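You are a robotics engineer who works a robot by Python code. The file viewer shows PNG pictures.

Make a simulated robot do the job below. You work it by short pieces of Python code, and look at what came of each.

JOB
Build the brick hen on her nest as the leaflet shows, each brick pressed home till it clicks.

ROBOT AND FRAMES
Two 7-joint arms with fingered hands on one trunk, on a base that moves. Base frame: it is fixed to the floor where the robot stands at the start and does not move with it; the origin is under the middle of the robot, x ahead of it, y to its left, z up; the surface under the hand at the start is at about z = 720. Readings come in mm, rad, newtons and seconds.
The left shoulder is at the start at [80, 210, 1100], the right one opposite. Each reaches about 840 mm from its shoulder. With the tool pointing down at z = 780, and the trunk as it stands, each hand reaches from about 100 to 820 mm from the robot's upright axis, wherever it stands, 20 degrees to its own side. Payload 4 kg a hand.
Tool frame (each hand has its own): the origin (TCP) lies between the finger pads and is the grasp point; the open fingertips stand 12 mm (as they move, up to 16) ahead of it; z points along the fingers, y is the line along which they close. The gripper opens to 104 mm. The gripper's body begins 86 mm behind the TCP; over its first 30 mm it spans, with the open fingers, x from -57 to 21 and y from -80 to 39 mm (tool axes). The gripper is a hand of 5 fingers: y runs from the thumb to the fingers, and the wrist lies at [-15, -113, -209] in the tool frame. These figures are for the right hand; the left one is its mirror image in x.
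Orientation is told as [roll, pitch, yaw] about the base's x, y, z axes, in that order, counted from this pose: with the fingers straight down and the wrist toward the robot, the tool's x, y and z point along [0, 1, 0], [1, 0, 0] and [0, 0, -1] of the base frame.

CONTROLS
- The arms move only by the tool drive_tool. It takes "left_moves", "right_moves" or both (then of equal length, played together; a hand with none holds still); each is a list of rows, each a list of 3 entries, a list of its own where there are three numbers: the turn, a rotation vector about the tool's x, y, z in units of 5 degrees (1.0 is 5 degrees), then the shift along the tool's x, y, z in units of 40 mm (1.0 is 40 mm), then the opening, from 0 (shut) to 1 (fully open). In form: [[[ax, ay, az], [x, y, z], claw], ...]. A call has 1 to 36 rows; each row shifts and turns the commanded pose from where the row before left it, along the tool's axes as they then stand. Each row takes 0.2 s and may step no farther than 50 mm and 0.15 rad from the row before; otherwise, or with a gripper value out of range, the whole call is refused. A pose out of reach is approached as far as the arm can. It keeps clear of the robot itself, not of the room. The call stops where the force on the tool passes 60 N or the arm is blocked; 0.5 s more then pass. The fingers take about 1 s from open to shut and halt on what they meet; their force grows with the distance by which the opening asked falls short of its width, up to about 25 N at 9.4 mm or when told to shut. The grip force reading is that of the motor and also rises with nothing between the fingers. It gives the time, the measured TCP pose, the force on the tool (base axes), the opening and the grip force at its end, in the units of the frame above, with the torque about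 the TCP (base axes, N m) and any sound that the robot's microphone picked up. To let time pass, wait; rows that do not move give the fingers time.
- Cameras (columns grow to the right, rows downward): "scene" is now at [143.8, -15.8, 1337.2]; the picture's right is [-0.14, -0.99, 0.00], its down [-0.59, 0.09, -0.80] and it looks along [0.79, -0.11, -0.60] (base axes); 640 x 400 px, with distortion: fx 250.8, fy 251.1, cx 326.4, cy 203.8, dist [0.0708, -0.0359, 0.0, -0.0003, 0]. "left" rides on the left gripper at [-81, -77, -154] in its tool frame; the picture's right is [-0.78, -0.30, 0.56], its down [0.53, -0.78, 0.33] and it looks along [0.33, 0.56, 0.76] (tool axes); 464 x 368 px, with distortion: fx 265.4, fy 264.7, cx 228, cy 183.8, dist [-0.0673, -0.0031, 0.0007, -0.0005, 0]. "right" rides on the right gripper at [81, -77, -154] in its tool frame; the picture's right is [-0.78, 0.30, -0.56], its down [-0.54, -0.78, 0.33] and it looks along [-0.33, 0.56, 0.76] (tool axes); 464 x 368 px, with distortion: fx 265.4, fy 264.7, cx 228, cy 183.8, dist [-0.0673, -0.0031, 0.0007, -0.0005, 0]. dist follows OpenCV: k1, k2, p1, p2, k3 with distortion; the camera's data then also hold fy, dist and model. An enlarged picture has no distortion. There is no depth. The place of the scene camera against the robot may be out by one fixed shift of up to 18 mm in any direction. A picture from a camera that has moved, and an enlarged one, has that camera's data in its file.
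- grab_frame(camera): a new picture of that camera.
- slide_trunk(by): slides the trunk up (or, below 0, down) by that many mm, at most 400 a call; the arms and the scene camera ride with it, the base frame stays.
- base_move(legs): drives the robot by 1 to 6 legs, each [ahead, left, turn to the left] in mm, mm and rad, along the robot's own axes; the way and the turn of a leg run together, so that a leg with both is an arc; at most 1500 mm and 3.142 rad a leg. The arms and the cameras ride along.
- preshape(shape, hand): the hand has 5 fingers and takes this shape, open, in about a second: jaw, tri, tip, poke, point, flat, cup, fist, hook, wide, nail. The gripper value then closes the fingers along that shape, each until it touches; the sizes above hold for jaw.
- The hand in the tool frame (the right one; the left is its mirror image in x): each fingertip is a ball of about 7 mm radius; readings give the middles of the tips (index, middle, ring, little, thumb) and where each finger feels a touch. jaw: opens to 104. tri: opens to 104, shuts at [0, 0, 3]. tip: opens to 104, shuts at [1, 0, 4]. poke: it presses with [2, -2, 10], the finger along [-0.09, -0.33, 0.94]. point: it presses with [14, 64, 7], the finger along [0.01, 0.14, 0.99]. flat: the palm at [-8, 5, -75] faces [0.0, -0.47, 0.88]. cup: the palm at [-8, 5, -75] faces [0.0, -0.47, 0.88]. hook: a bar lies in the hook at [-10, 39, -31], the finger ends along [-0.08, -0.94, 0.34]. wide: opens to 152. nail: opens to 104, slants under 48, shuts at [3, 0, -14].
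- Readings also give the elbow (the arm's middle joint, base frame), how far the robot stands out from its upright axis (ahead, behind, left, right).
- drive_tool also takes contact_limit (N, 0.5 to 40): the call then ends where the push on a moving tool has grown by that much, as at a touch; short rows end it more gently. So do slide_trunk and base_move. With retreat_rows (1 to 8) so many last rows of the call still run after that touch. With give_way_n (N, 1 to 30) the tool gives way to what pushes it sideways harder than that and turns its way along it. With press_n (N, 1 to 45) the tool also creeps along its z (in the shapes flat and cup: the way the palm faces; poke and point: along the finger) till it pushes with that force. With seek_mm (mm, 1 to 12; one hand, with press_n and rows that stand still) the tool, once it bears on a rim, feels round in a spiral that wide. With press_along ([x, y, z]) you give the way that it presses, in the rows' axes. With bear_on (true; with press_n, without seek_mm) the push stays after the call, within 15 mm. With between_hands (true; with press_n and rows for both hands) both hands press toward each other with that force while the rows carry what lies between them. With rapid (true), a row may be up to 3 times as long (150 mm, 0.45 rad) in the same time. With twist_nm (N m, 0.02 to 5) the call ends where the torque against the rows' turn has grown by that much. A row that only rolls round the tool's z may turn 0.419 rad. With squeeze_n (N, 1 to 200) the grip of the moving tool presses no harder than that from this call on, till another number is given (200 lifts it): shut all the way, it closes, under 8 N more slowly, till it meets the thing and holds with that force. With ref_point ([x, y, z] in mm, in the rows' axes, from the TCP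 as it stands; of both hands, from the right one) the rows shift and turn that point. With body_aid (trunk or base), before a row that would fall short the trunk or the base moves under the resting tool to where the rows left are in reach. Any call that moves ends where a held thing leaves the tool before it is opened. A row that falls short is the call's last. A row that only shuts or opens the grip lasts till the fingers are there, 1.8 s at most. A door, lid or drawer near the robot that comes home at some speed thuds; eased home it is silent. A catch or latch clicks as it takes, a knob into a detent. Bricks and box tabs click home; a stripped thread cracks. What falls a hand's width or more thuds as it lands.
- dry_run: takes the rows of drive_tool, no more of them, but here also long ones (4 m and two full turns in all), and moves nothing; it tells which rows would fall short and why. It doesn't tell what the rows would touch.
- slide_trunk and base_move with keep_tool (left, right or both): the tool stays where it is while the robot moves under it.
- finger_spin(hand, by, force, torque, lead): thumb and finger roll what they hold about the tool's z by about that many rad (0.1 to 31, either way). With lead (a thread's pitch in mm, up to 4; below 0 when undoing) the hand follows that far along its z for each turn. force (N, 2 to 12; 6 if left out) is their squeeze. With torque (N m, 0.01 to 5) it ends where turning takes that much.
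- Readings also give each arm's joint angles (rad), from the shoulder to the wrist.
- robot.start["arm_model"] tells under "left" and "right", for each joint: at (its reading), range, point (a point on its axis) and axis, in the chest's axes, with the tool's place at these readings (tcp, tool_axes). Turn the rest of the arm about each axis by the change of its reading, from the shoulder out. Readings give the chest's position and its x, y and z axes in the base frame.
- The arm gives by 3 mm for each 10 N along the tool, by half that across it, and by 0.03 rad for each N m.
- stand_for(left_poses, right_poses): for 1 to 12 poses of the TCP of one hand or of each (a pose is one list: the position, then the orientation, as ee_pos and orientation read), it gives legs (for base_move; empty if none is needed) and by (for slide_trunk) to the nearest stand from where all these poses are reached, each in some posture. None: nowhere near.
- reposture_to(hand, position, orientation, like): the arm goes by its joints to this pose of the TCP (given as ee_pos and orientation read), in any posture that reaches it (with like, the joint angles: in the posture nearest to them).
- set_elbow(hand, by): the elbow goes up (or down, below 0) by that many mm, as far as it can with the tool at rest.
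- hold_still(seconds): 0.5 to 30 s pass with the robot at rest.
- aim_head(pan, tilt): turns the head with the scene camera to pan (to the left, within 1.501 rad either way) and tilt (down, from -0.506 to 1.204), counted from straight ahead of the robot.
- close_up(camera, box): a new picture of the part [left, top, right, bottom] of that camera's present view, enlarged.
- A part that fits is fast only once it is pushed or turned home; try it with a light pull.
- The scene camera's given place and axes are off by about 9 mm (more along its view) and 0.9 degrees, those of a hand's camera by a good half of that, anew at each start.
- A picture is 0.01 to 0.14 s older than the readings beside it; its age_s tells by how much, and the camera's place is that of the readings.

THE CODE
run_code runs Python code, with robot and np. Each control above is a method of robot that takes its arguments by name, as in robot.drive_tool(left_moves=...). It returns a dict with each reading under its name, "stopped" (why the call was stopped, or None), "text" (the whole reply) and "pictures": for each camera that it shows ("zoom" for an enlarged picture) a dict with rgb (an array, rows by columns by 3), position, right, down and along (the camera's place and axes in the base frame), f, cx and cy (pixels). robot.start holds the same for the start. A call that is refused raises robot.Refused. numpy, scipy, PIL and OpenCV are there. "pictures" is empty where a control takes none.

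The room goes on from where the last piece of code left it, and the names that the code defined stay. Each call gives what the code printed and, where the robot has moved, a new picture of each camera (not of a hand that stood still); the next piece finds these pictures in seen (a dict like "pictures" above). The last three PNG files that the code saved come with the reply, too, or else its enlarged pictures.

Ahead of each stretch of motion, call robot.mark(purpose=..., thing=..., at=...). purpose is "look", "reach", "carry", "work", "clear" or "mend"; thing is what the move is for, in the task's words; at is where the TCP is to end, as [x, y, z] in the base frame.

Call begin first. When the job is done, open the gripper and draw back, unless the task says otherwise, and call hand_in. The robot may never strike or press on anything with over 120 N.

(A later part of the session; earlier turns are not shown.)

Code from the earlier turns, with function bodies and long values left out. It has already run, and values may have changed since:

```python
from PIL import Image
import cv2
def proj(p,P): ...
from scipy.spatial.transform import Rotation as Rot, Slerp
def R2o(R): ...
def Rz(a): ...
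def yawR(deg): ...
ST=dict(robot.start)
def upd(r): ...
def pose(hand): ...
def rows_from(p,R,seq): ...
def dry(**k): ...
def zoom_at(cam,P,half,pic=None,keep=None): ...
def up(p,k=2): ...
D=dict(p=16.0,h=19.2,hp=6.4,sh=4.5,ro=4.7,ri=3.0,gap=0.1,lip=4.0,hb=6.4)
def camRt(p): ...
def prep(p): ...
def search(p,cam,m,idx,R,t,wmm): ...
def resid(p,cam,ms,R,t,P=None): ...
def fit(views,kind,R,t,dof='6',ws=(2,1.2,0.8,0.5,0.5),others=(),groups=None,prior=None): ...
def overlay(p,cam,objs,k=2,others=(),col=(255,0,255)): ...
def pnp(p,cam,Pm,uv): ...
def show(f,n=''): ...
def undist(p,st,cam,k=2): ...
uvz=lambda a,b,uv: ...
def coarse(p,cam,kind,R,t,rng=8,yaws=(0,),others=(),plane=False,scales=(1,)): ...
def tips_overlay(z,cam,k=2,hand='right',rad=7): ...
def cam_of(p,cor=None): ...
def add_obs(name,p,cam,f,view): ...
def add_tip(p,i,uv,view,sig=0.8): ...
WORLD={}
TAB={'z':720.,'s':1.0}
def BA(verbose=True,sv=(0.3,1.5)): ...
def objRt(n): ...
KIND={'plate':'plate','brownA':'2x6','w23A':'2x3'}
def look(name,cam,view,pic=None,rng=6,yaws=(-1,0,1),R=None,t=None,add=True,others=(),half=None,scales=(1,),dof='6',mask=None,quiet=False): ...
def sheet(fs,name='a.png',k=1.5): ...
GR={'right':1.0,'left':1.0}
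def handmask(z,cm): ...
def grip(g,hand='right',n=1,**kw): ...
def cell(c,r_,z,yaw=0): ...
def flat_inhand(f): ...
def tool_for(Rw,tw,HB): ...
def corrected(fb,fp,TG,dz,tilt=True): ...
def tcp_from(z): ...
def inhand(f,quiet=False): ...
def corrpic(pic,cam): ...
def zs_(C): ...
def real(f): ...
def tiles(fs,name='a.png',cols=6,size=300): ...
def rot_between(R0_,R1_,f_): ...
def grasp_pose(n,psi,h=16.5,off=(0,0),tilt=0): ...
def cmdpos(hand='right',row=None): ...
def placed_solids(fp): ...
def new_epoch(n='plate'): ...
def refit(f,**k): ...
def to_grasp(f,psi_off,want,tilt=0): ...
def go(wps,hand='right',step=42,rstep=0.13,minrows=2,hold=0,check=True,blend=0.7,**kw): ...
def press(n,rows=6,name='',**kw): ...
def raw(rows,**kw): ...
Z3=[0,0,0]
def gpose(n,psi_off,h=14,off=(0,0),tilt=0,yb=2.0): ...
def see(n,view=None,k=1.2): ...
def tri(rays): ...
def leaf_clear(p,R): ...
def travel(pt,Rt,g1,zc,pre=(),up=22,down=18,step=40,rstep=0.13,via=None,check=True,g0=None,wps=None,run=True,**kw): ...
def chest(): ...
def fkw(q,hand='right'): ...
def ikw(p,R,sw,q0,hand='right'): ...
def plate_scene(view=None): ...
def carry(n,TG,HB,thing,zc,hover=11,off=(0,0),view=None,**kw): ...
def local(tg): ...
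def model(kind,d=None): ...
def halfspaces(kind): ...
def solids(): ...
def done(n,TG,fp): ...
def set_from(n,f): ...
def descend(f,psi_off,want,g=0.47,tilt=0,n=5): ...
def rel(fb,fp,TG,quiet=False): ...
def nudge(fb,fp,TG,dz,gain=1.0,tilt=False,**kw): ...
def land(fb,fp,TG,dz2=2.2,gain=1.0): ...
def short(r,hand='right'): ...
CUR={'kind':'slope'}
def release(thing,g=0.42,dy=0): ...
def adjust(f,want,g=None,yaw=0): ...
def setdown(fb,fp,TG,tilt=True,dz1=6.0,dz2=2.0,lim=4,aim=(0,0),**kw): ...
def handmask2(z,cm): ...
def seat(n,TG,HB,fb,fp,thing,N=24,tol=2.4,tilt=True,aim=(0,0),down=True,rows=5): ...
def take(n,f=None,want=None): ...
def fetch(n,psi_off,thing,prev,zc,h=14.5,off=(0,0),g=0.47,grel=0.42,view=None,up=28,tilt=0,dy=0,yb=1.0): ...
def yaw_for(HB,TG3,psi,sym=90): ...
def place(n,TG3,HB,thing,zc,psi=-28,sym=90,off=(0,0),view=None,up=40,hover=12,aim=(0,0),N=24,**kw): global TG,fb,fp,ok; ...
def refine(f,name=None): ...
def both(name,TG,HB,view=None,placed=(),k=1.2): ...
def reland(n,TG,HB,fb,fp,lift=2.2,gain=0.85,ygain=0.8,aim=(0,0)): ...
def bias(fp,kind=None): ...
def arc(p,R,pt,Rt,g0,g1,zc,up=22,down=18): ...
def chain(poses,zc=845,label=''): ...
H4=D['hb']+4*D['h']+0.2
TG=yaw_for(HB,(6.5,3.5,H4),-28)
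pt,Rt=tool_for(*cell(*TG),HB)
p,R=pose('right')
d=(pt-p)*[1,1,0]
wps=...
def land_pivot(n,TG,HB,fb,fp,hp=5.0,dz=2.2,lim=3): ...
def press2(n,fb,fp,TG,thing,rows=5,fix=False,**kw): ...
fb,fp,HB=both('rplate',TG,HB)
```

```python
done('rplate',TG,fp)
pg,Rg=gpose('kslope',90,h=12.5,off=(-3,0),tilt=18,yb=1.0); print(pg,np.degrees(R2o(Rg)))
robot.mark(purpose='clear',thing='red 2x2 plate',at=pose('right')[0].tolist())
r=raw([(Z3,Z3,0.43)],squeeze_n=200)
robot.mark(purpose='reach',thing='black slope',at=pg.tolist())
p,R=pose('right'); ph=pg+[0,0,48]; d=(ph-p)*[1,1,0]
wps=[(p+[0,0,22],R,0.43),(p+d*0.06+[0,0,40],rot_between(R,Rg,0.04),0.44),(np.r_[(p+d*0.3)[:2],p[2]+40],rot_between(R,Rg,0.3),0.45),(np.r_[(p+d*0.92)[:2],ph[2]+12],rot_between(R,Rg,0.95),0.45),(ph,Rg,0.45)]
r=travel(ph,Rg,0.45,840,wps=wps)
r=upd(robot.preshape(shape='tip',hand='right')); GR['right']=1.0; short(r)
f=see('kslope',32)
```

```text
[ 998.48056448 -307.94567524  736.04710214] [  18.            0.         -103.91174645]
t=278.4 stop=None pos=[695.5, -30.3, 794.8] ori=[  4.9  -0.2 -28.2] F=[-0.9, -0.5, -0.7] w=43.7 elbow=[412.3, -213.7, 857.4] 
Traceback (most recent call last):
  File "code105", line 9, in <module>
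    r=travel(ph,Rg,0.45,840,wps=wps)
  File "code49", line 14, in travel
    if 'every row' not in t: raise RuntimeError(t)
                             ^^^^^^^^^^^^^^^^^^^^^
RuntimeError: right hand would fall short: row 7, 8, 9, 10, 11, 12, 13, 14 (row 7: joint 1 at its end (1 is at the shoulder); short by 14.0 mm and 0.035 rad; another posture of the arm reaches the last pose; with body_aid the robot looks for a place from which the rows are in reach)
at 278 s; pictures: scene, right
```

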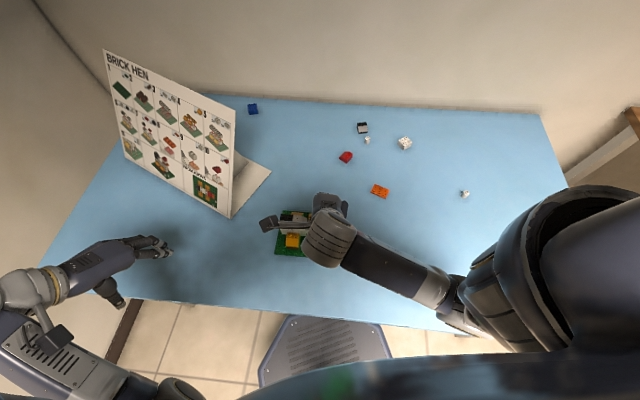

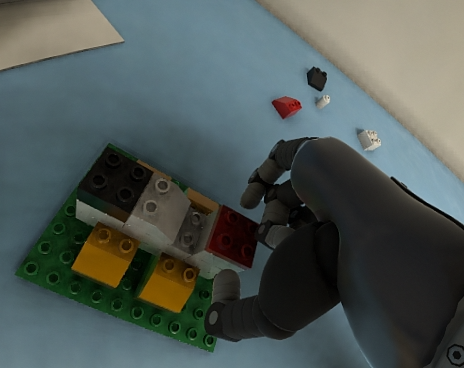

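```python
def variants(ph,Rg,g0,g1,zc,up=22,bulges=(0,-30,-60),powers=(1,2,3,0.6)):
    p,R=pose('right'); d=(ph-p)*[1,1,0]; nrm=np.cross([0,0,1.],d/np.linalg.norm(d))
    for b in bulges:
        for pw in powers:
            wps=[(p+[0,0,up],R,g0)]
            for s in (0.06,0.2,0.35,0.5,0.65,0.8,0.93):
                z=zc if s<0.4 else zc+(ph[2]+14-zc)*(s-0.35)/0.58
                wps.append((np.r_[(p+d*s+nrm*b*np.sin(np.pi*s))[:2],z],rot_between(R,Rg,s**pw),g0+(g1-g0)*s))
            wps.append((ph,Rg,g1))
            try:
                travel(ph,Rg,g1,zc,wps=wps,run=False); print('good',b,pw); return wps
            except RuntimeError as e: print(b,pw,str(e)[29:130])
wps=variants(ph,Rg,0.43,0.45,836)
```

```text
0 1 row 7, 8, 9, 10, 11, 12, 13, 14 (row 7: joint 1 at its end (1 is at the shoulder); short by 16.0 mm a
0 2 row 6, 7, 8, 9, 10, 11, 12, 13, 14, 15 (row 6: joint 1 at its end (1 is at the shoulder); short by 6.
0 3 row 6, 7, 8, 9, 10, 11, 12, 13, 14, 15, 16 (row 6: joint 1 at its end (1 is at the shoulder); short b
0 0.6 row 9, 10, 11, 12, 13, 14, 15 (row 9: joint 1 at its end (1 is at the shoulder); short by 39.0 mm and
-30 1 row 7, 8, 9, 10, 11, 12, 13, 14 (row 7: joint 1 at its end (1 is at the shoulder); short by 13.0 mm a
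-30 2 row 6, 7, 8, 9, 10, 11, 12, 13, 14, 15 (row 6: joint 1 at its end (1 is at the shoulder); short by 4.
-30 3 row 6, 7, 8, 9, 10, 11, 12, 13, 14, 15, 17 (row 6: joint 1 at its end (1 is at the shoulder); short b
-30 0.6 row 9, 10, 11, 12, 13, 14, 15, 16 (row 9: joint 1 at its end (1 is at the shoulder); short by 15.0 mm
-60 1 row 7, 8, 9, 10, 11, 12, 13, 14 (row 7: joint 1 at its end (1 is at the shoulder); short by 14.0 mm a
-60 2 row 7, 8, 9, 10, 11, 12, 13, 14, 16 (row 7: joint 1 at its end (1 is at the shoulder); short by 38.0 
-60 3 row 6, 7, 8, 9, 10, 11, 12, 14, 16 (row 6: joint 1 at its end (1 is at the shoulder); short by 3.0 mm
-60 0.6 row 9, 10, 11, 12, 13, 14, 15, 16 (row 9: joint 1 at its end (1 is at the shoulder); short by 16.0 mm
at 278 s; pictures: scene
```

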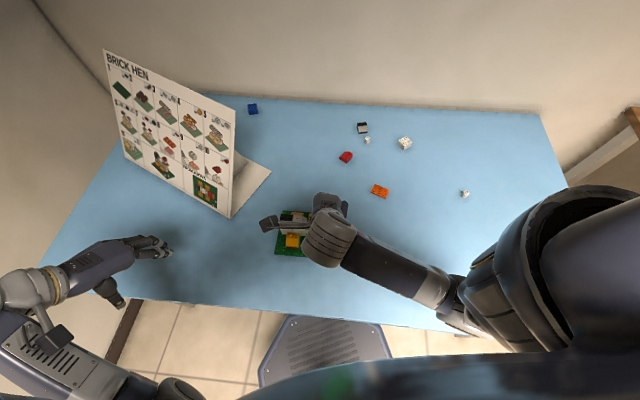

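```python
print(ST['right_joint angles'])
p,R=pose('right'); r=raw([(Z3,R.T@[0,0,12],0.43),(Z3,R.T@[0,0,18],0.44),(Z3,R.T@[2,-2,9],0.44)])
r=upd(robot.set_elbow(hand='right',by=35)); short(r); print(ST['right_joint angles'])
wps=variants(ph,Rg,0.44,0.45,838,up=1,bulges=(0,-40),powers=(1,2))
```

```text
[1.267, 0.23, -2.135, 2.14, -0.412, -1.733, 1.206]
t=279.5 stop=None pos=[697.9, -35.0, 831.4] ori=[  4.9  -0.2 -28.2] F=[-1.4, -0.4, -0.4] w=44.5 elbow=[397.8, -157.1, 847.3] 
t=280.9 stop=None pos=[698.2, -35.3, 831.1] ori=[  4.9  -0.3 -28.3] F=[0.6, -0.5, 0.0] w=44.5 elbow=[490.8, -254.9, 883.0] 
[0.757, 0.487, -1.735, 2.211, -0.166, -1.943, 1.395]
ok 13 126
good 0 1
at 281 s; pictures: scene, right
```

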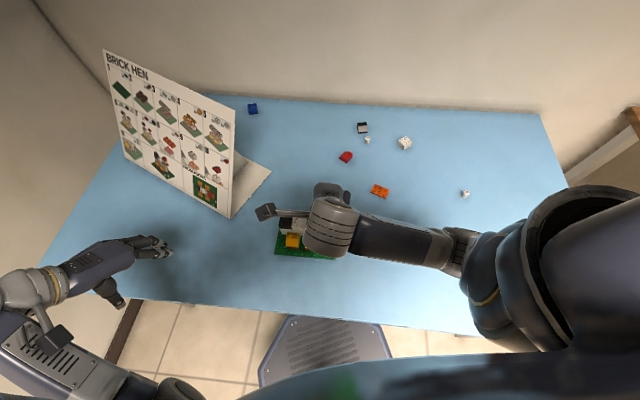

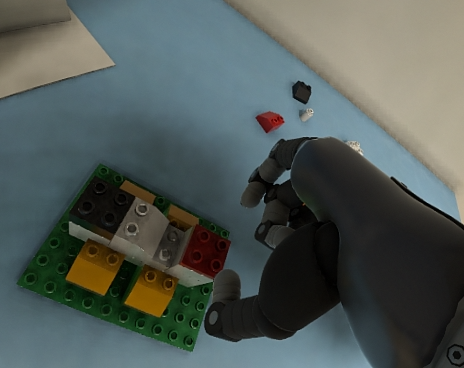

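```python
r=travel(ph,Rg,0.45,838,wps=wps[1:])
r=upd(robot.preshape(shape='tip',hand='right')); GR['right']=1.0; short(r)
f=see('kslope',32)
```

```text
t=284.0 stop=None pos=[999.1, -306.3, 787.0] ori=[  17.9    0.  -103.5] F=[-0.2, 0.0, 0.1] w=46.0 elbow=[649.5, -223.6, 987.2] 
   rows 13 leaf 126 err [0.6 1.6 3. ] [0.03 0.12 0.44] q [0.22, 1.061, -0.815, 0.593, -0.021, -1.487, 2.077]
t=284.9 stop=None pos=[1000.1, -307.2, 785.9] ori=[ 1.790e+01 -1.000e-01 -1.034e+02] F=[0.0, 0.6, 0.3] w=99.0 elbow=[649.5, -223.6, 987.2] 
kslope@right slope [ 995.95 -305.11  719.67] yaw 165.48 tilt [0.48 0.49] inl 0.92 med 0.047 214
   in hand [-23.62  -0.81  62.35] [  0.8  -18.25 179.06]
at 285 s; pictures: scene, right, a.png
```

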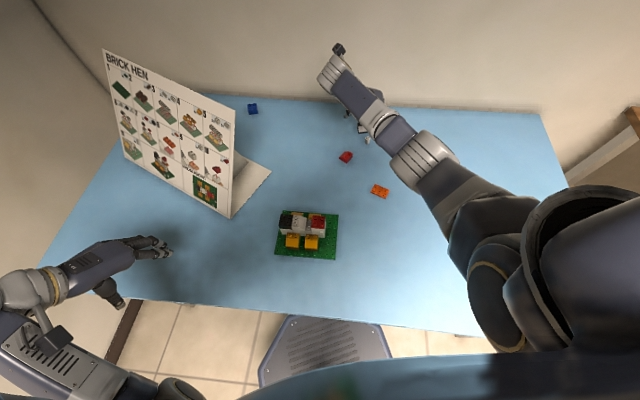

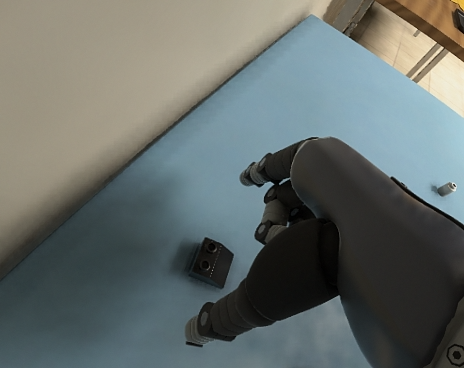

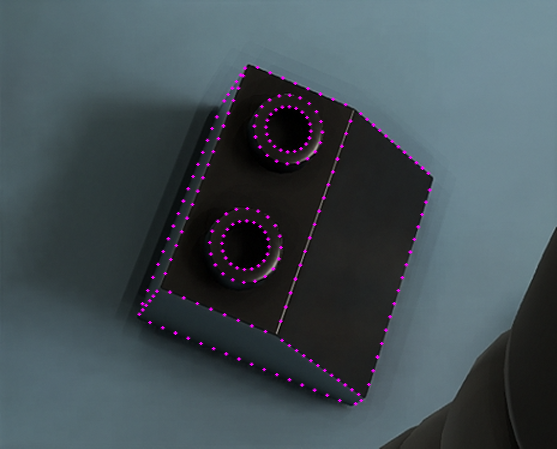

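```python
def descend(f,psi_off,want,g=0.47,tilt=0,n=5):
    pg,Rg=to_grasp(f,psi_off,want,tilt); pm,R=pose('right'); pc=cmdpos(); pz,_=tcp_from(f['z']); e0=(pm+pz)/2-pc; p0=pm-0.6*e0
    zs=np.array([0.15,0.42,0.7,0.92,1.0]) if n==5 else np.linspace(0,1,n+1)[1:]
    seq=[(np.r_[(p0+(pg-p0)*min(1,2*s+0.2))[:2],p0[2]+(pg[2]-p0[2])*s],rot_between(R,Rg,min(1,2*s+0.2)),g) for s in zs]
    rows=rows_from(p0,R,seq); t=dry(right_moves=rows)
    if 'every row' not in t: raise RuntimeError(t)
    r=upd(robot.drive_tool(right_moves=rows)); GR['right']=g; short(r); return r
set_from('kslope',f); fp=plate_scene()
r=descend(f,90,(-3,-1,16.3),tilt=18)
f=see('kslope')
def upright(f,psi_off):
    p,R=tcp_from(f['z']); Ru=yawR(f['yaw']+psi_off); return Ru.T@(real(f)-(p+R@[0,0,3.5]))+[0,0,3.5]
print(upright(f,90))
```

```text
plate@scene build [ 7.0962e+02 -6.0000e-01  7.2040e+02] yaw -117.78 tilt [ 0.28 -0.  ] inl 0.73 med 0.12 2948
t=286.4 stop=None pos=[999.2, -305.9, 736.3] ori=[  18.2   -0.3 -104.8] F=[0.8, -0.1, -0.2] w=45.7 elbow=[655.2, -205.4, 981.6] 
kslope@right slope [ 997.09 -306.9   719.66] yaw 165.68 tilt [0.34 0.15] inl 0.96 med 0.04 214
   in hand [-6.93  0.15 14.34] [  -0.26  -18.52 -179.51]
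[-3.19473912  0.20209448 15.95880518]
at 286 s; pictures: scene, right, a.png
```

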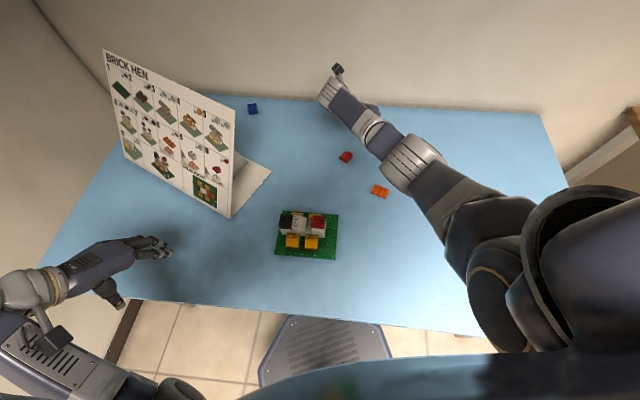

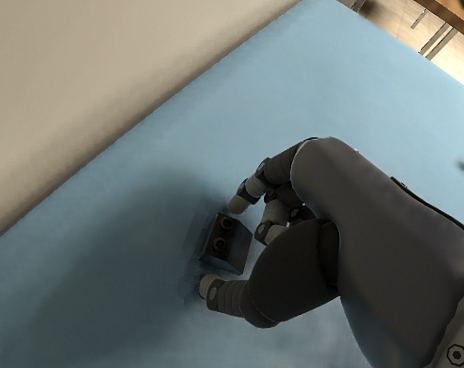

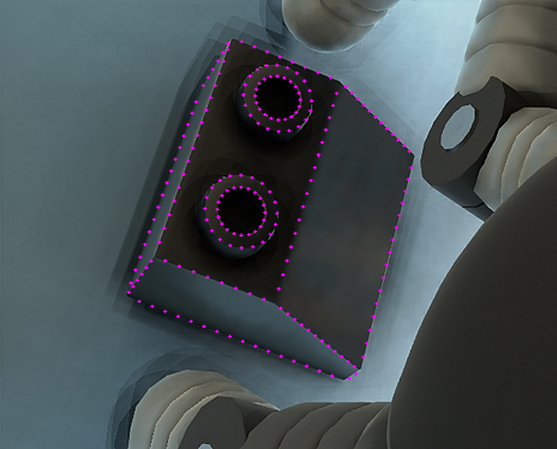

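```python
set_from('kslope',f)
f,HB=take('kslope'); print(ST['right_gripper_force'])
HB=place('kslope',(1.5,3.5,H4,0),HB,'black slope',858,sym=0,view=33,up=38,hover=13)
```

```text
t=287.7 stop=None pos=[999.2, -306.2, 736.4] ori=[  18.2   -0.4 -104.8] F=[0.5, -0.1, 0.4] w=26.1 elbow=[655.2, -205.4, 981.6] {'right_touch': [[0.4, 15.3, 3.6], None, None, None, [1.0, -16.1, 3.4]]}
kslope@right slope [ 996.92 -305.9   720.33] yaw 164.58 tilt [ 0.16 -0.36] inl 0.89 med 0.041 202
   in hand [-7.09 -1.09 13.6 ] [ -0.45 -18.46 179.35]
25.2
   to [734.   43.6 817.4] [ 18.5  -0.5 -27.7]
t=291.3 stop=None pos=[733.6, 43.5, 833.6] ori=[ 18.9  -0.3 -27.5] F=[-0.2, 1.0, -0.7] w=22.8 elbow=[512.1, -221.0, 877.9] {'right_touch': [[-0.1, 16.5, 4.6], None, None, None, [0.1, -16.4, 2.7]]}
   rows 16 leaf 106 err [-0.4 -0.1  3.2] [ 0.41 -0.07  0.22] q [0.515, 0.461, -1.576, 2.089, -0.18, -1.742, 1.58]
   plate [ 7.093e+02 -1.000e-01  7.209e+02] -117.73 [ 0.2  -0.17] inl 0.7 | brick inl 0.93 190   in hand [-6.8 -1.1 13.5] [ -0.33 -18.64 179.82]
   brick - target (plate axes): [ 0.06 -1.75 15.8 ] [0.14 0.12 0.03]
t=292.8 stop=stopped in row 3 ( touch pos=[732.8, 44.2, 822.3] ori=[ 18.7  -0.3 -27.6] F=[1.0, -0.6, 0.2] w=22.7 elbow=[502.7, -229.5, 879.5] {'right_touch': [[-0.8, 16.3, 3.6], None, None, None, [0.9, -15.9, 3.3]]}
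   e0 [-0.5  1.3  1.2]
   plate [710.9  -2.2 721.8] -118.05 [ 0.05 -0.11] inl 0.7 | brick inl 0.88 179   in hand [-7.19 -0.96 13.6 ] [ -0.28 -20.04 179.54]
   brick - target (plate axes): [ 0.05 -0.32  3.51] [ 0.12 -1.42  0.08]
   off 0.85
t=298.0 stop=stopped in row 3 (right hand): it sank and bears again, or is held from two sides; the commanded pose is now the measured one pos=[735.5, 42.6, 818.7] ori=[ 19.4  -0.2 -27.6] F=[0.7, 0.5, 3.8] w=23.4 elbow=[496.5, -228.4, 875.5] {'right_touch': [[-0.4, 15.5, 3.3], None, None, None, [-0.1, -15.6, 3.0]], 'the right tool went since the first touch': [0.8, -0.2, -2.9], 'heard': 'click'}
   plate [711.8  -1.3 721.3] -117.82 [ 0.08 -0.18] inl 0.68 | brick inl 0.91 176   in hand [-6.75 -1.14 12.74] [  -0.21  -19.93 -179.95]
   brick - target (plate axes): [-0.1  -0.58  1.02] [ 0.19 -0.62  0.27]
OK
at 298 s; pictures: scene, right, a.png
```

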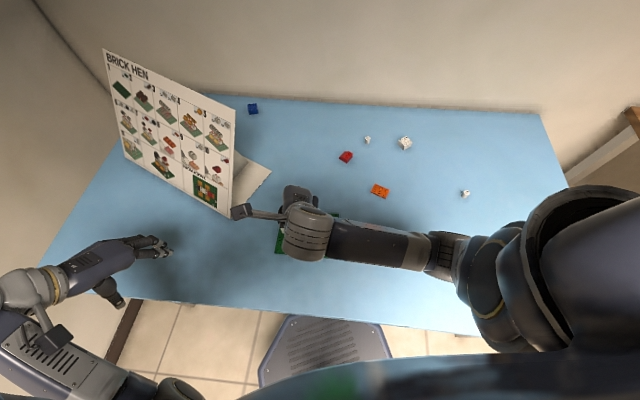

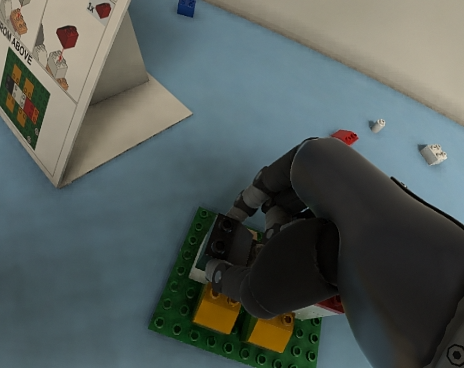

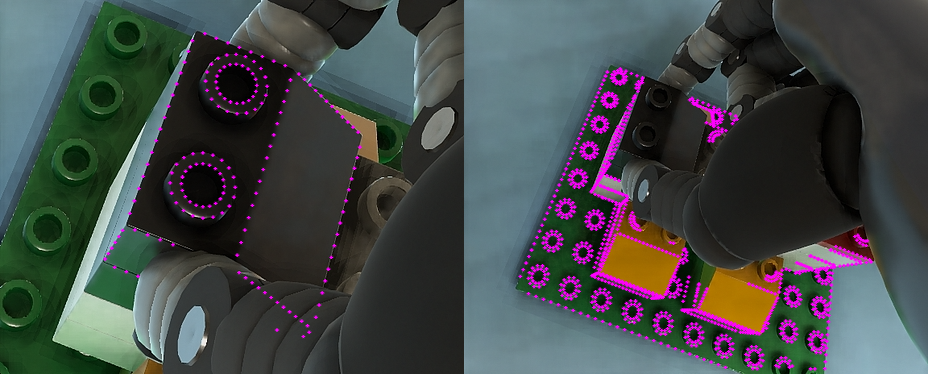

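```python
Lp=robot.grab_frame(camera='left')['pictures']['left']
P=cell(1.5,3.5,H4)[1]; print(proj(Lp,P))
z=zoom_at('left',P,39,Lp)
Rp=robot.grab_frame(camera='right')['pictures']['right']; z2_=zoom_at('right',cell(0.5,4.2,H4)[1],39,corrpic(Rp,'right'))
g=(255*(z2_['rgb']/255.)**0.6).astype(np.uint8)
Image.fromarray(np.hstack([up(z),cv2.resize(g,None,fx=2,fy=2,interpolation=cv2.INTER_CUBIC)])).save('a.png')
```

```text
[[295.90894607 -20.96831496]]
at 298 s; pictures: a.png
```

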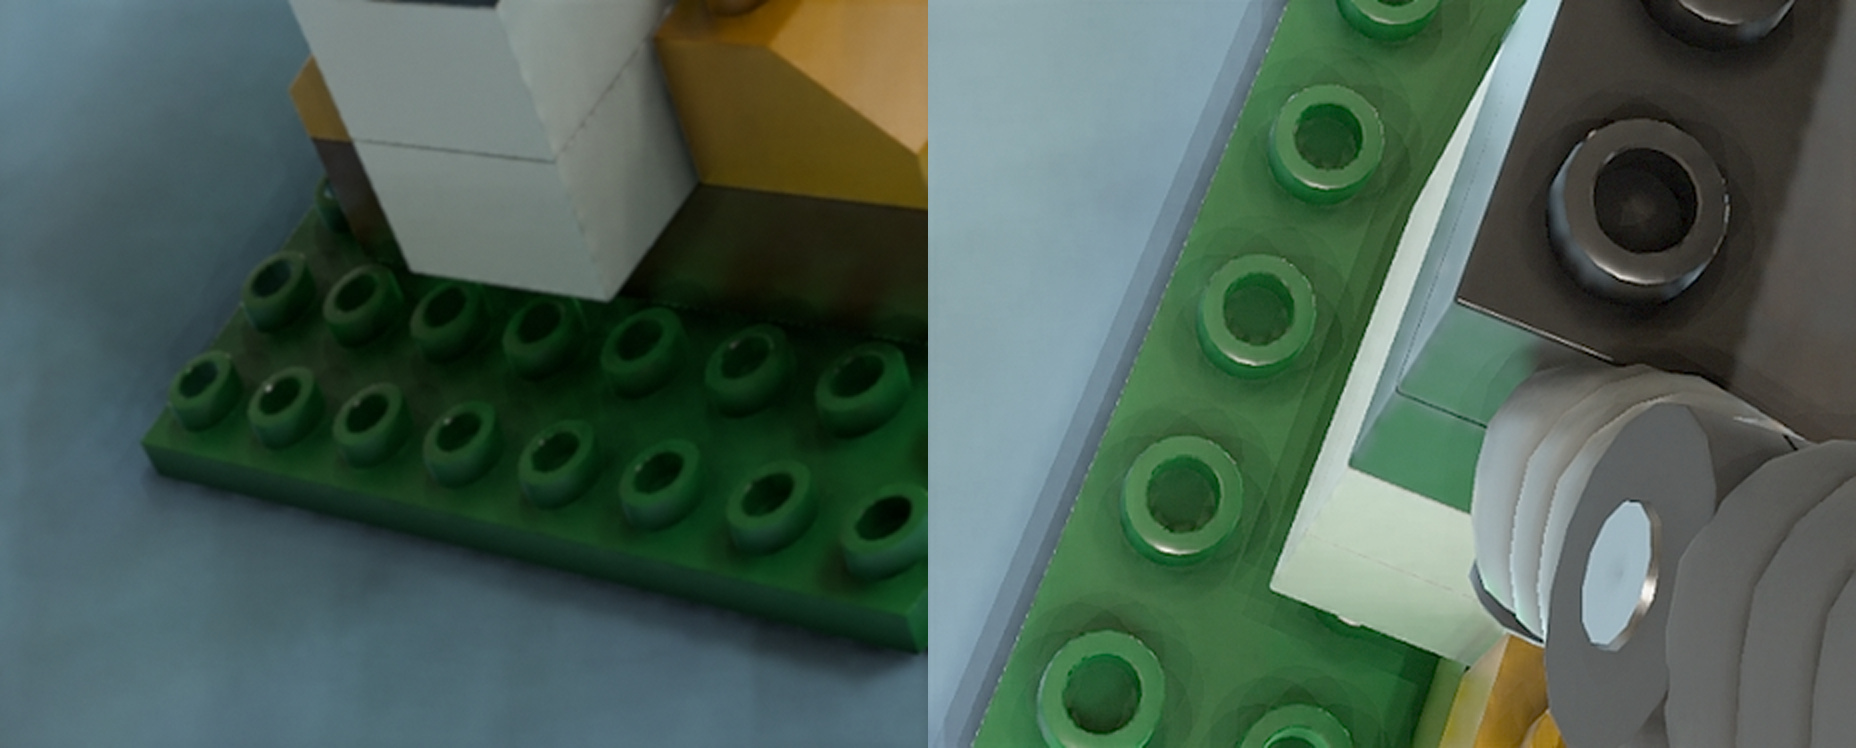

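```python
r=press2(26,fb,fp,TG,'black slope',rows=5)
fb,fp,HB=both('kslope',TG,HB)
Rp=robot.grab_frame(camera='right')['pictures']['right']; z2_=zoom_at('right',cell(0.5,4.2,H4)[1],39,corrpic(Rp,'right'))
g=(255*(z2_['rgb']/255.)**0.6).astype(np.uint8); Image.fromarray(cv2.resize(g,None,fx=2,fy=2,interpolation=cv2.INTER_CUBIC)).save('a.png')
```

```text
t=299.1 stop=None pos=[736.5, 42.1, 815.0] ori=[ 20.1  -0.5 -27.5] F=[-1.1, -0.9, 24.5] w=23.6 elbow=[490.0, -232.1, 875.2] {'right_touch': [[0.2, 14.0, 3.5], None, None, None, [1.4, -16.2, 2.8]]}
   plate [710.3  -2.  720.3] -117.87 [ 0.09 -0.23] inl 0.68 | brick inl 0.91 170   in hand [-5.72 -1.43 11.08] [ -0.69 -20.71 179.92]
   brick - target (plate axes): [-0.28 -0.63  0.94] [ 0.08 -0.7   0.25]
at 299 s; pictures: scene, a.png
```

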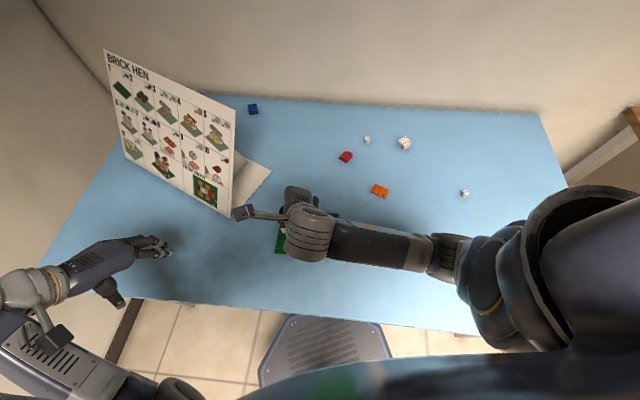

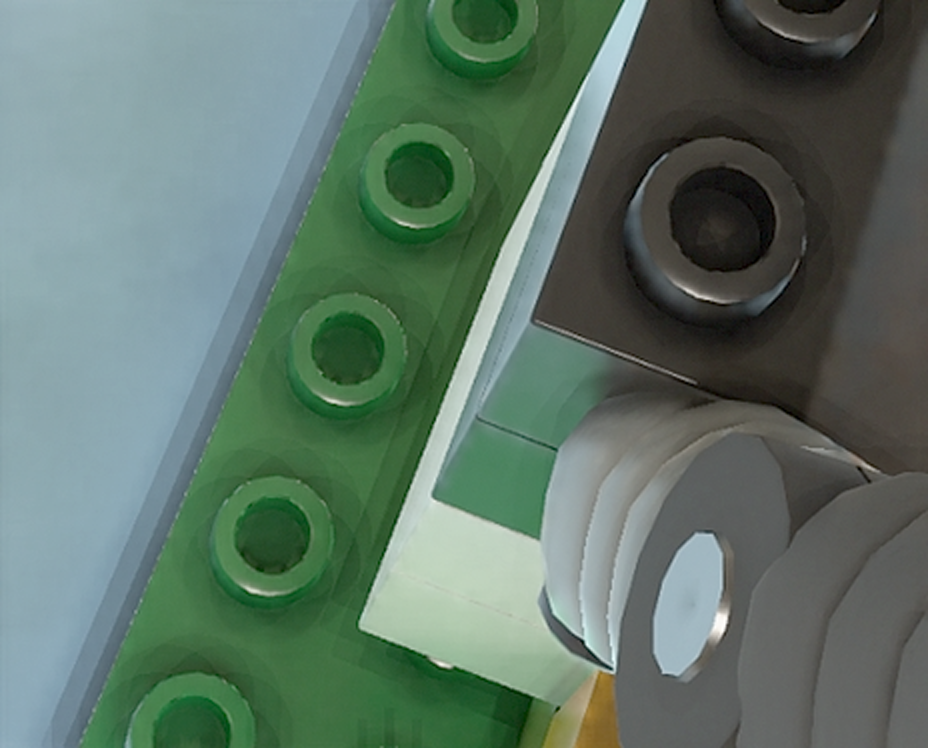

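```python
done('kslope',TG,fp)
H5=H4+D['hp']
pg,Rg=gpose('oplate',-90,h=0,off=(-1.5,0),yb=1.3); pg[2]=TAB['z']-6.7
r=release('black slope')
robot.mark(purpose='reach',thing='orange 2x3 plate',at=pg.tolist())
ph=pg+[0,0,42]
r=travel(ph,Rg,0.5,858,up=28,down=10)
r=upd(robot.preshape(shape='nail',hand='right')); GR['right']=1.0; short(r)
f=see('oplate',34); fp=plate_scene()
```

```text
t=300.8 stop=None pos=[735.5, 41.2, 816.2] ori=[ 19.   -0.1 -27.4] F=[0.2, 1.9, -0.4] w=43.9 elbow=[494.4, -230.4, 874.0] 
t=303.4 stop=None pos=[751.8, -249.7, 755.3] ori=[  0.1   0.3 -51.5] F=[-0.6, 0.0, 0.6] w=51.0 elbow=[407.7, -299.8, 901.4] 
   rows 11 leaf 167 err [-1.3 -1.7 -0. ] [ 0.3   0.17 -0.18] q [1.396, 0.593, -1.775, 1.897, -0.031, -1.552, 1.285]
t=304.3 stop=None pos=[751.9, -249.4, 755.6] ori=[  0.2   0.3 -51.5] F=[-0.1, 0.5, 0.4] w=99.1 elbow=[407.7, -299.8, 901.4] 
oplate@right p2x3 [ 752.9  -245.57  718.79] yaw 38.8 tilt [0.05 0.32] inl 0.96 med 0.052 366
   in hand [ 2.72 -1.85 35.62] [-0.47  0.5   0.28]
plate@scene build [710.99  -1.7  720.66] yaw -117.96 tilt [ 0.31 -0.03] inl 0.7 med 0.13 2918
at 304 s; pictures: scene, right, a.png
```

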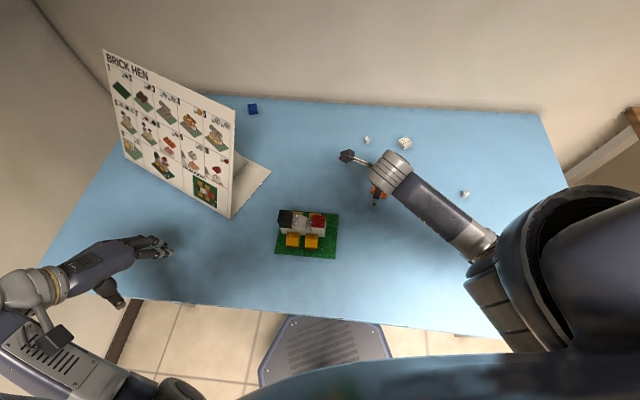

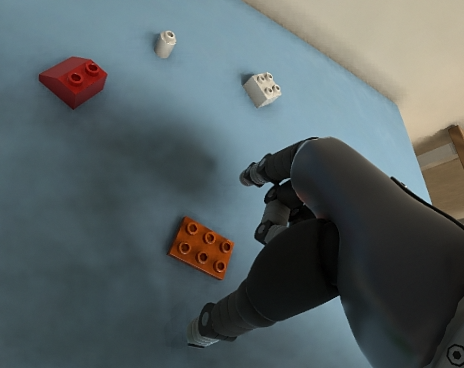

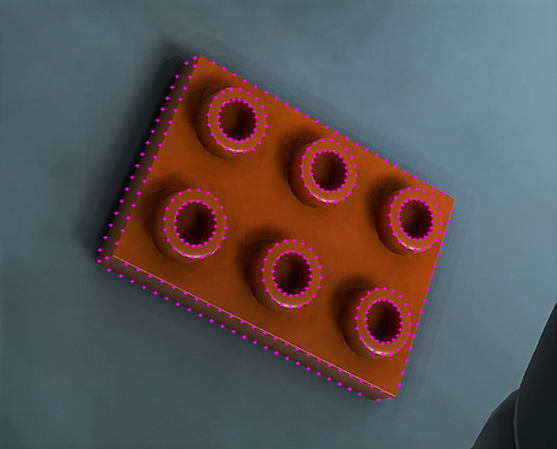

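```python
set_from('oplate',f)
for n in('rslope','w22a'):
    g=look(n,'right',34,seen['right'],rng=5,mask=handmask); set_from(n,g)
R_,t_=objRt('egg1'); g=look('egg1','right',None,seen['right'],rng=6,yaws=(0,),add=False,dof='xy'); set_from('egg1',g)
tb=inhand(f,True)[1]; pm,R=pose('right'); e0=R.T@((pm+tcp_from(f['z'])[0])/2-cmdpos()); print(e0)
d=tb-[1.3,-1.4,-6.9]+0.35*e0
r=raw([([0.06,-0.06,0],[d[0],d[1],3],0.41),(Z3,[0,0,5],0.41),(Z3,[0,0,6],0.41),(Z3,[0,0,14],0.41),(Z3,[0,0,d[2]-32],0.41),(Z3,[0,0,3],0.41),(Z3,[0,0,2.5],0.41)],contact_limit=2.5)
f=see('oplate'); print(ST['right_fingertips'])
```

```text
rslope@right slope [ 907.52 -203.9   719.77] yaw 28.77 tilt [-0.47 -0.13] inl 0.9 med 0.078 212
w22a@right 2x2 [ 880.86 -402.56  719.8 ] yaw 8.5 tilt [-0.08  0.24] inl 0.98 med 0.056 264
egg1@right egg [ 939.29 -296.43  720.03] yaw 1.0 tilt [0. 0.] inl 0.95 med 0.061 80
[-1.13754198  1.38746053 -0.31081133]
t=307.0 stop=stopped in row 7 ( touch pos=[753.0, -247.5, 714.5] ori=[  0.2   0.2 -51.5] F=[-0.1, -0.8, 0.6] w=42.8 elbow=[395.1, -296.4, 896.1] {'right_touch': [[5.0, 25.0, -6.2], None, None, None, None]}
oplate@right p2x3 [ 752.53 -246.23  719.6 ] yaw 38.81 tilt [-0.05  0.61] inl 0.83 med 0.054 305
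   in hand [ 1.65 -1.24 -5.58] [-0.67  0.6   0.35]
[[0.7, 28.2, -13.6], [-7.9, -4.1, -47.2], [-24.9, -6.7, -55.6], [-36.4, -7.9, -60.8], [1.0, -29.6, -15.1]]
at 307 s; pictures: scene, right, a.png
```

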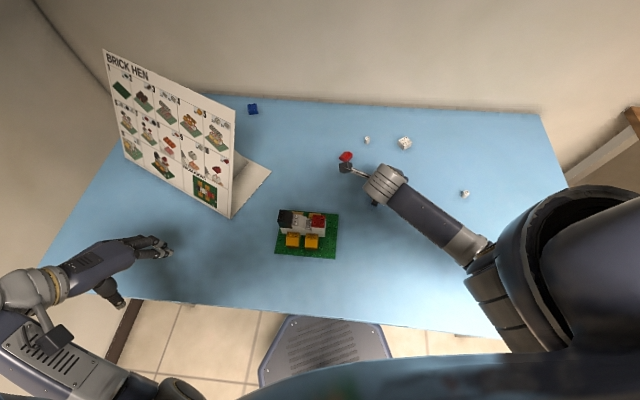

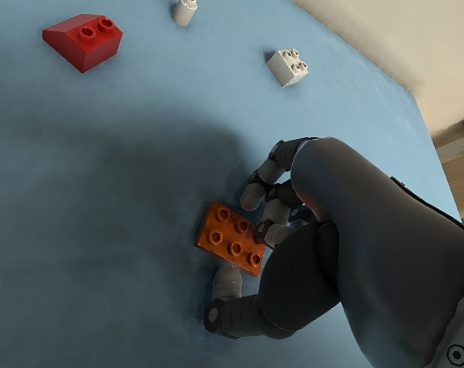

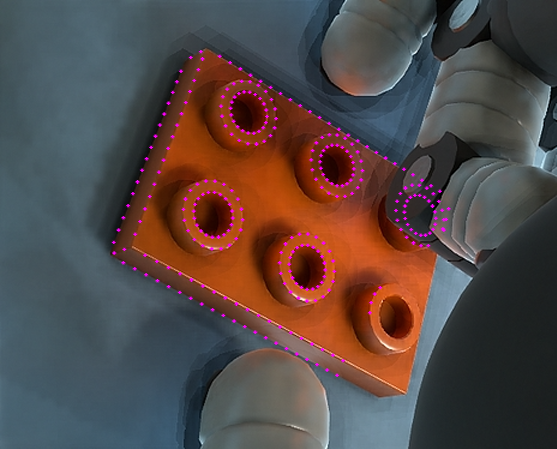

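```python
r=raw([(Z3,[0,0,1.2],0.40),(Z3,Z3,0.39),(Z3,Z3,0.39)],press_n=4.5)
r=raw([(Z3,Z3,0)]*3,press_n=4,squeeze_n=7); print(r['right_fingertips'],r['right_gripper_force'])
f=look('oplate','right',None,rng=4,mask=handmask2,add=False); HB=inhand(f)
TG=yaw_for(HB,(7,3.5,H5),-28,180); pt,Rt=tool_for(*cell(*TG),HB); HB0=HB
robot.mark(purpose='carry',thing='orange 2x3 plate',at=pt.tolist())
r=raw([(Z3,[0,0,-5],0),(Z3,[0,0,-8],0),(Z3,[0,0,-8],0),(Z3,[0,0,-10],0)]); print(r['right_fingertips'],r['right_gripper_force'])
def held(n,HB,axis=1,angs=(-24,-16,-8,0,8,16,24),hp=5):
    p,R=pose('right'); f=look(n,'right',None,R=R@HB[0],t=p+R@HB[1],rng=6,mask=handmask2,add=False,quiet=True); z,cm=f['z'],f['cam']; p,R=tcp_from(z)
    for a in angs:
        if f['inl']>0.85: break
        Q=Rot.from_euler('y',a,degrees=True).as_matrix(); piv=HB[1]+HB[0]@[0,0,hp]; Rb=Q@HB[0]; tb=piv-Rb@[0,0,hp]
        R1,t1=coarse(z,cm,KIND[n],R@Rb,p+R@tb,4,(-2,0,2)); g=fit([(z,cm)],KIND[n],R1,t1,ws=(1.2,0.8,0.5,0.4))
        if g['inl']>f['inl']: g.update(z=z,cam=cm,others=()); f=g
    show(f,n); sheet([f],k=1.3); return f,inhand(f)
f,HB=held('oplate',HB)
```

```text
t=308.1 stop=None pos=[750.9, -246.6, 712.6] ori=[  0.    0.4 -51.6] F=[-0.6, 1.0, 4.5] w=40.6 elbow=[397.7, -294.4, 895.4] {'right_touch': [[4.6, 21.5, -7.4], None, None, None, [-2.3, -24.1, -7.0]]}
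t=309.2 stop=None pos=[753.1, -246.5, 712.0] ori=[  0.    0.5 -51.6] F=[-0.6, -0.5, 4.1] w=29.1 elbow=[397.7, -294.4, 895.4] {'right_touch': [[3.1, 15.8, -11.5], None, None, None, [0.9, -18.0, -12.5]]}
[[1.9, 20.2, -14.8], [-9.5, -3.5, -49.3], [-23.9, -6.8, -57.5], [-36.2, -8.4, -64.2], [1.9, -22.9, -15.9]] 6.9
oplate@right p2x3 [ 755.17 -244.1   719.07] yaw 38.71 tilt [-0.19  0.41] inl 0.83 med 0.068 284
   in hand [ 2.05 -1.11 -7.06] [-0.93  0.14  0.24]
t=310.5 stop=None pos=[752.0, -246.9, 741.1] ori=[ -0.1   0.7 -51.4] F=[-0.2, -0.7, -0.3] w=27.0 elbow=[404.8, -297.9, 898.8] {'right_touch': [[0.1, 14.8, -10.3], None, None, None, [-0.3, -17.1, -10.3]]}
[[3.1, 20.1, -13.0], [-9.7, -3.0, -58.5], [-24.8, -6.1, -65.0], [-37.3, -5.9, -70.3], [1.9, -21.9, -14.9]] 7.0
oplate p2x3 [ 753.71 -244.73  746.7 ] yaw 38.89 tilt [3.65 3.39] inl 0.85 med 0.067 292
   in hand [ 1.98 -0.87 -5.59] [-1.    4.94  0.33]
at 310 s; pictures: scene, right, a.png
```

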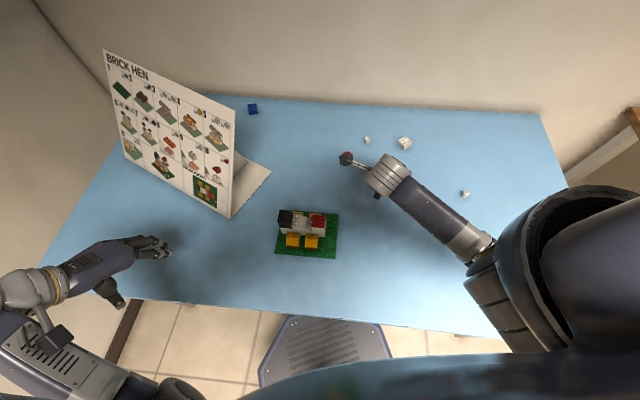

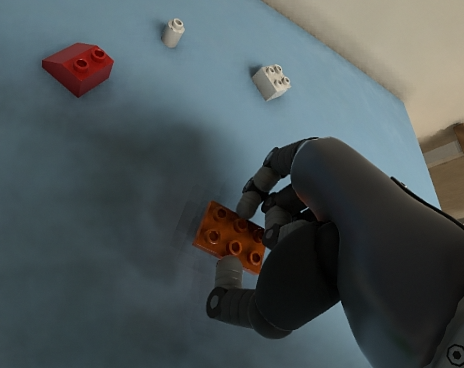

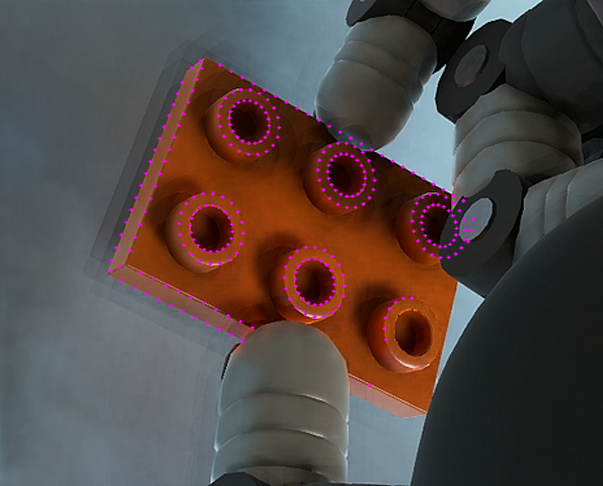

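```python
HBn=(HB0[0],np.array([2.0,-1.0,-4.0]))
pt,Rt=tool_for(*cell(*TG),HBn); print(pt,np.degrees(R2o(Rt)),TG)
p,R=pose('right'); d=(pt-p)*[1,1,0]
wps=[(p+d*0.06+[0,0,30],rot_between(R,Rt,0.06),0),(np.r_[(p+d*0.5)[:2],pt[2]+34],rot_between(R,Rt,0.6),0),(np.r_[(p+d*0.9)[:2],pt[2]+36],rot_between(R,Rt,0.96),0),(pt+[0,0,27],Rt,0),(pt+[0,0,16],Rt,0)]
r=travel(pt+[0,0,16],Rt,0,846,wps=wps,step=30,rstep=0.11)
f,HB=held('oplate',HBn)
fb,fp,HB=both('oplate',TG,HB,view=35)
```

```text
[692.1127747  -39.22240222 804.60424874] [  0.13234724   0.93179041 -28.19899526] (7, 3.5, 88.60000000000001, 180)
t=313.1 stop=None pos=[693.8, -38.6, 819.6] ori=[  0.1   0.7 -28.5] F=[0.6, 0.0, 0.0] w=26.9 elbow=[474.7, -227.2, 868.4] {'right_touch': [[0.3, 15.4, -9.8], None, None, None, [0.0, -15.5, -9.9]]}
   rows 11 leaf 212 err [ 1.7  0.6 -1. ] [-0.18 -0.18 -0.28] q [0.723, 0.372, -1.665, 2.157, -0.274, -1.972, 1.251]
oplate p2x3 [695.13 -37.24 824.08] yaw 61.94 tilt [2.67 6.36] inl 0.89 med 0.058 293
   in hand [ 2.03 -0.82 -5.38] [-1.17  6.95  0.38]
   plate [712.8  -2.2 719.8] -117.97 [ 0.09 -0.03] inl 0.58 | brick inl 0.91 295   in hand [ 2.05 -0.89 -5.48] [-1.06  6.99  0.31]
   brick - target (plate axes): [-0.77  0.65 15.75] [ 0.62 -6.9  -0.18]
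at 313 s; pictures: scene, right, a.png
```

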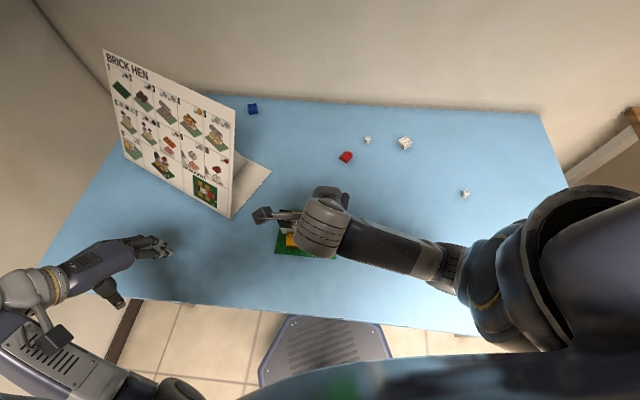

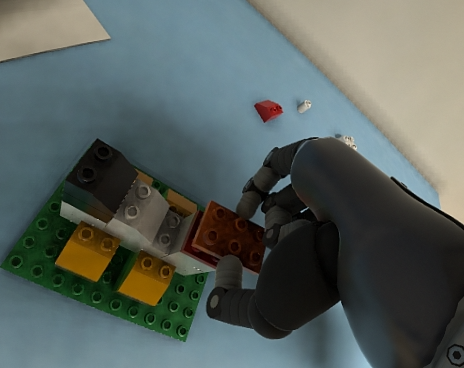

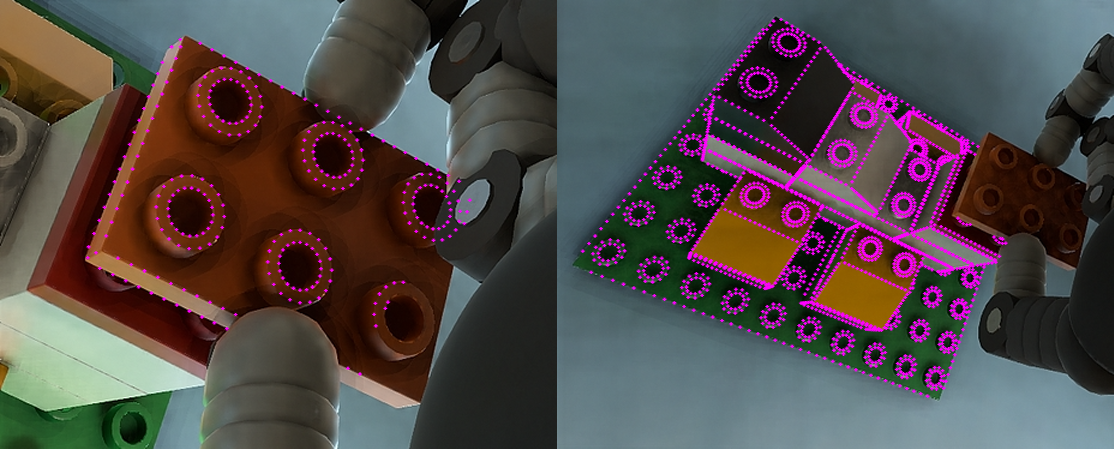

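```python
def bias(fp,kind=None):
    R=pose('right')[1]; k=kind or CUR['kind']; b={'slope':[-0.45,0.3,0],'2x2':[-0.4,0.25,0],'p2x2':[0,0,0],'p2x3':[-0.1,0.05,0]}.get(k,[-0.2,0.1,0])
    return (fp['R'].T@(R@b))[:2]
CUR['kind']='p2x3'; WORLD['plate']=np.array([*real(fp)[:2],fp['yaw']])
fb,fp,HB=land_pivot('oplate',TG,HB,fb,fp)
```

```text
pivot [-1.37  0.6  15.71]
t=314.8 stop=stopped in row 4 ( touch pos=[692.0, -40.6, 807.1] ori=[  0.1   0.7 -28.5] F=[0.6, 0.8, -0.1] w=27.0 elbow=[464.3, -232.0, 868.7] {'right_touch': [[1.5, 15.0, -10.3], None, None, None, [-0.5, -16.0, -9.7]]}
   e0 [ 2.3  0.1 -0.6]
   plate [ 7.126e+02 -4.000e-01  7.212e+02] -117.65 [ 0.04 -0.04] inl 0.56 | brick inl 0.89 294   in hand [ 2.48 -0.62 -5.58] [-0.69 -0.75  0.72]
   brick - target (plate axes): [0.46 0.2  2.9 ] [ 0.14  0.9  -0.02]
at 315 s; pictures: scene, right, a.png
```

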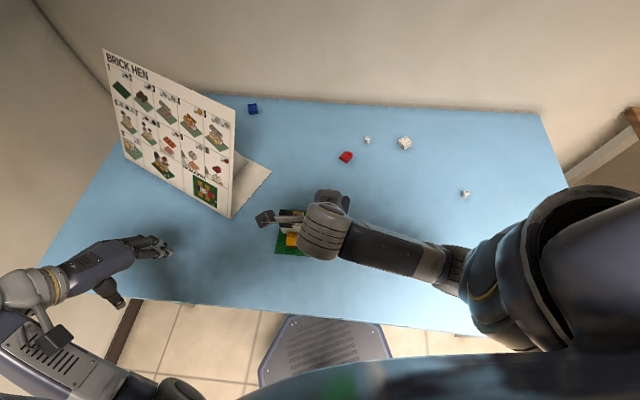

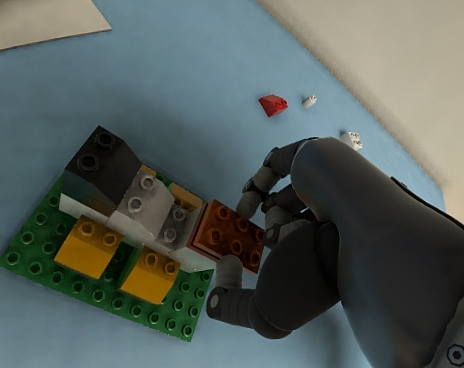

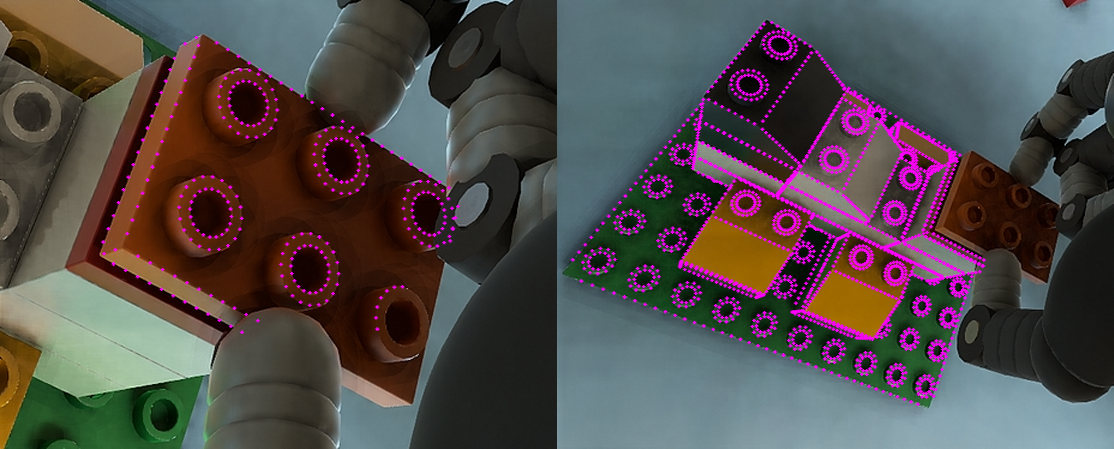

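```python
robot.mark(purpose='work',thing='orange 2x3 plate',at=cell(6.5,3.5,H5+4)[1].tolist())
r=raw([(Z3,Z3,0.38),(Z3,[0,0,-6],0.39),(Z3,[4,0,-8],0.39),(Z3,[4,0,-1],0.2),(Z3,Z3,0.0)],squeeze_n=12); print(r['right_fingertips'])
Rp=robot.grab_frame(camera='right')['pictures']['right']
fp=look('plate','right',None,Rp,rng=5,mask=handmask,others=[('p2x3',*cell(*TG))],add=False)
Rb,tb=cell(7,3.5,H5+2.9,180)
fb=look('oplate','right',None,Rp,R=Rb,t=tb,rng=3,mask=handmask,add=False); rel(fb,fp,TG); HB=inhand(fb); sheet([fb,fp],k=1.2)
```

```text
t=318.2 stop=None pos=[695.6, -33.3, 821.5] ori=[  0.1   0.7 -28.5] F=[-0.2, 0.2, -0.4] w=0.1 elbow=[480.5, -216.8, 866.9] 
[[3.9, 5.1, -12.9], [-8.1, -4.5, -46.4], [-25.0, -6.9, -55.9], [-36.3, -7.4, -61.8], [1.8, -8.8, -14.3]]
plate@right build [710.04  -2.07 720.63] yaw -117.77 tilt [ 0.25 -0.02] inl 0.58 med 0.191 2354
oplate@right p2x3 [691.69 -37.99 812.34] yaw 62.3 tilt [-0.35 -0.59] inl 0.88 med 0.064 194
   brick - target (plate axes): [0.48 0.14 3.04] [0.26 0.78 0.07]
   in hand [-6.04 -0.82  9.27] [-0.75 -0.65  0.79]
at 318 s; pictures: scene, right, a.png
```

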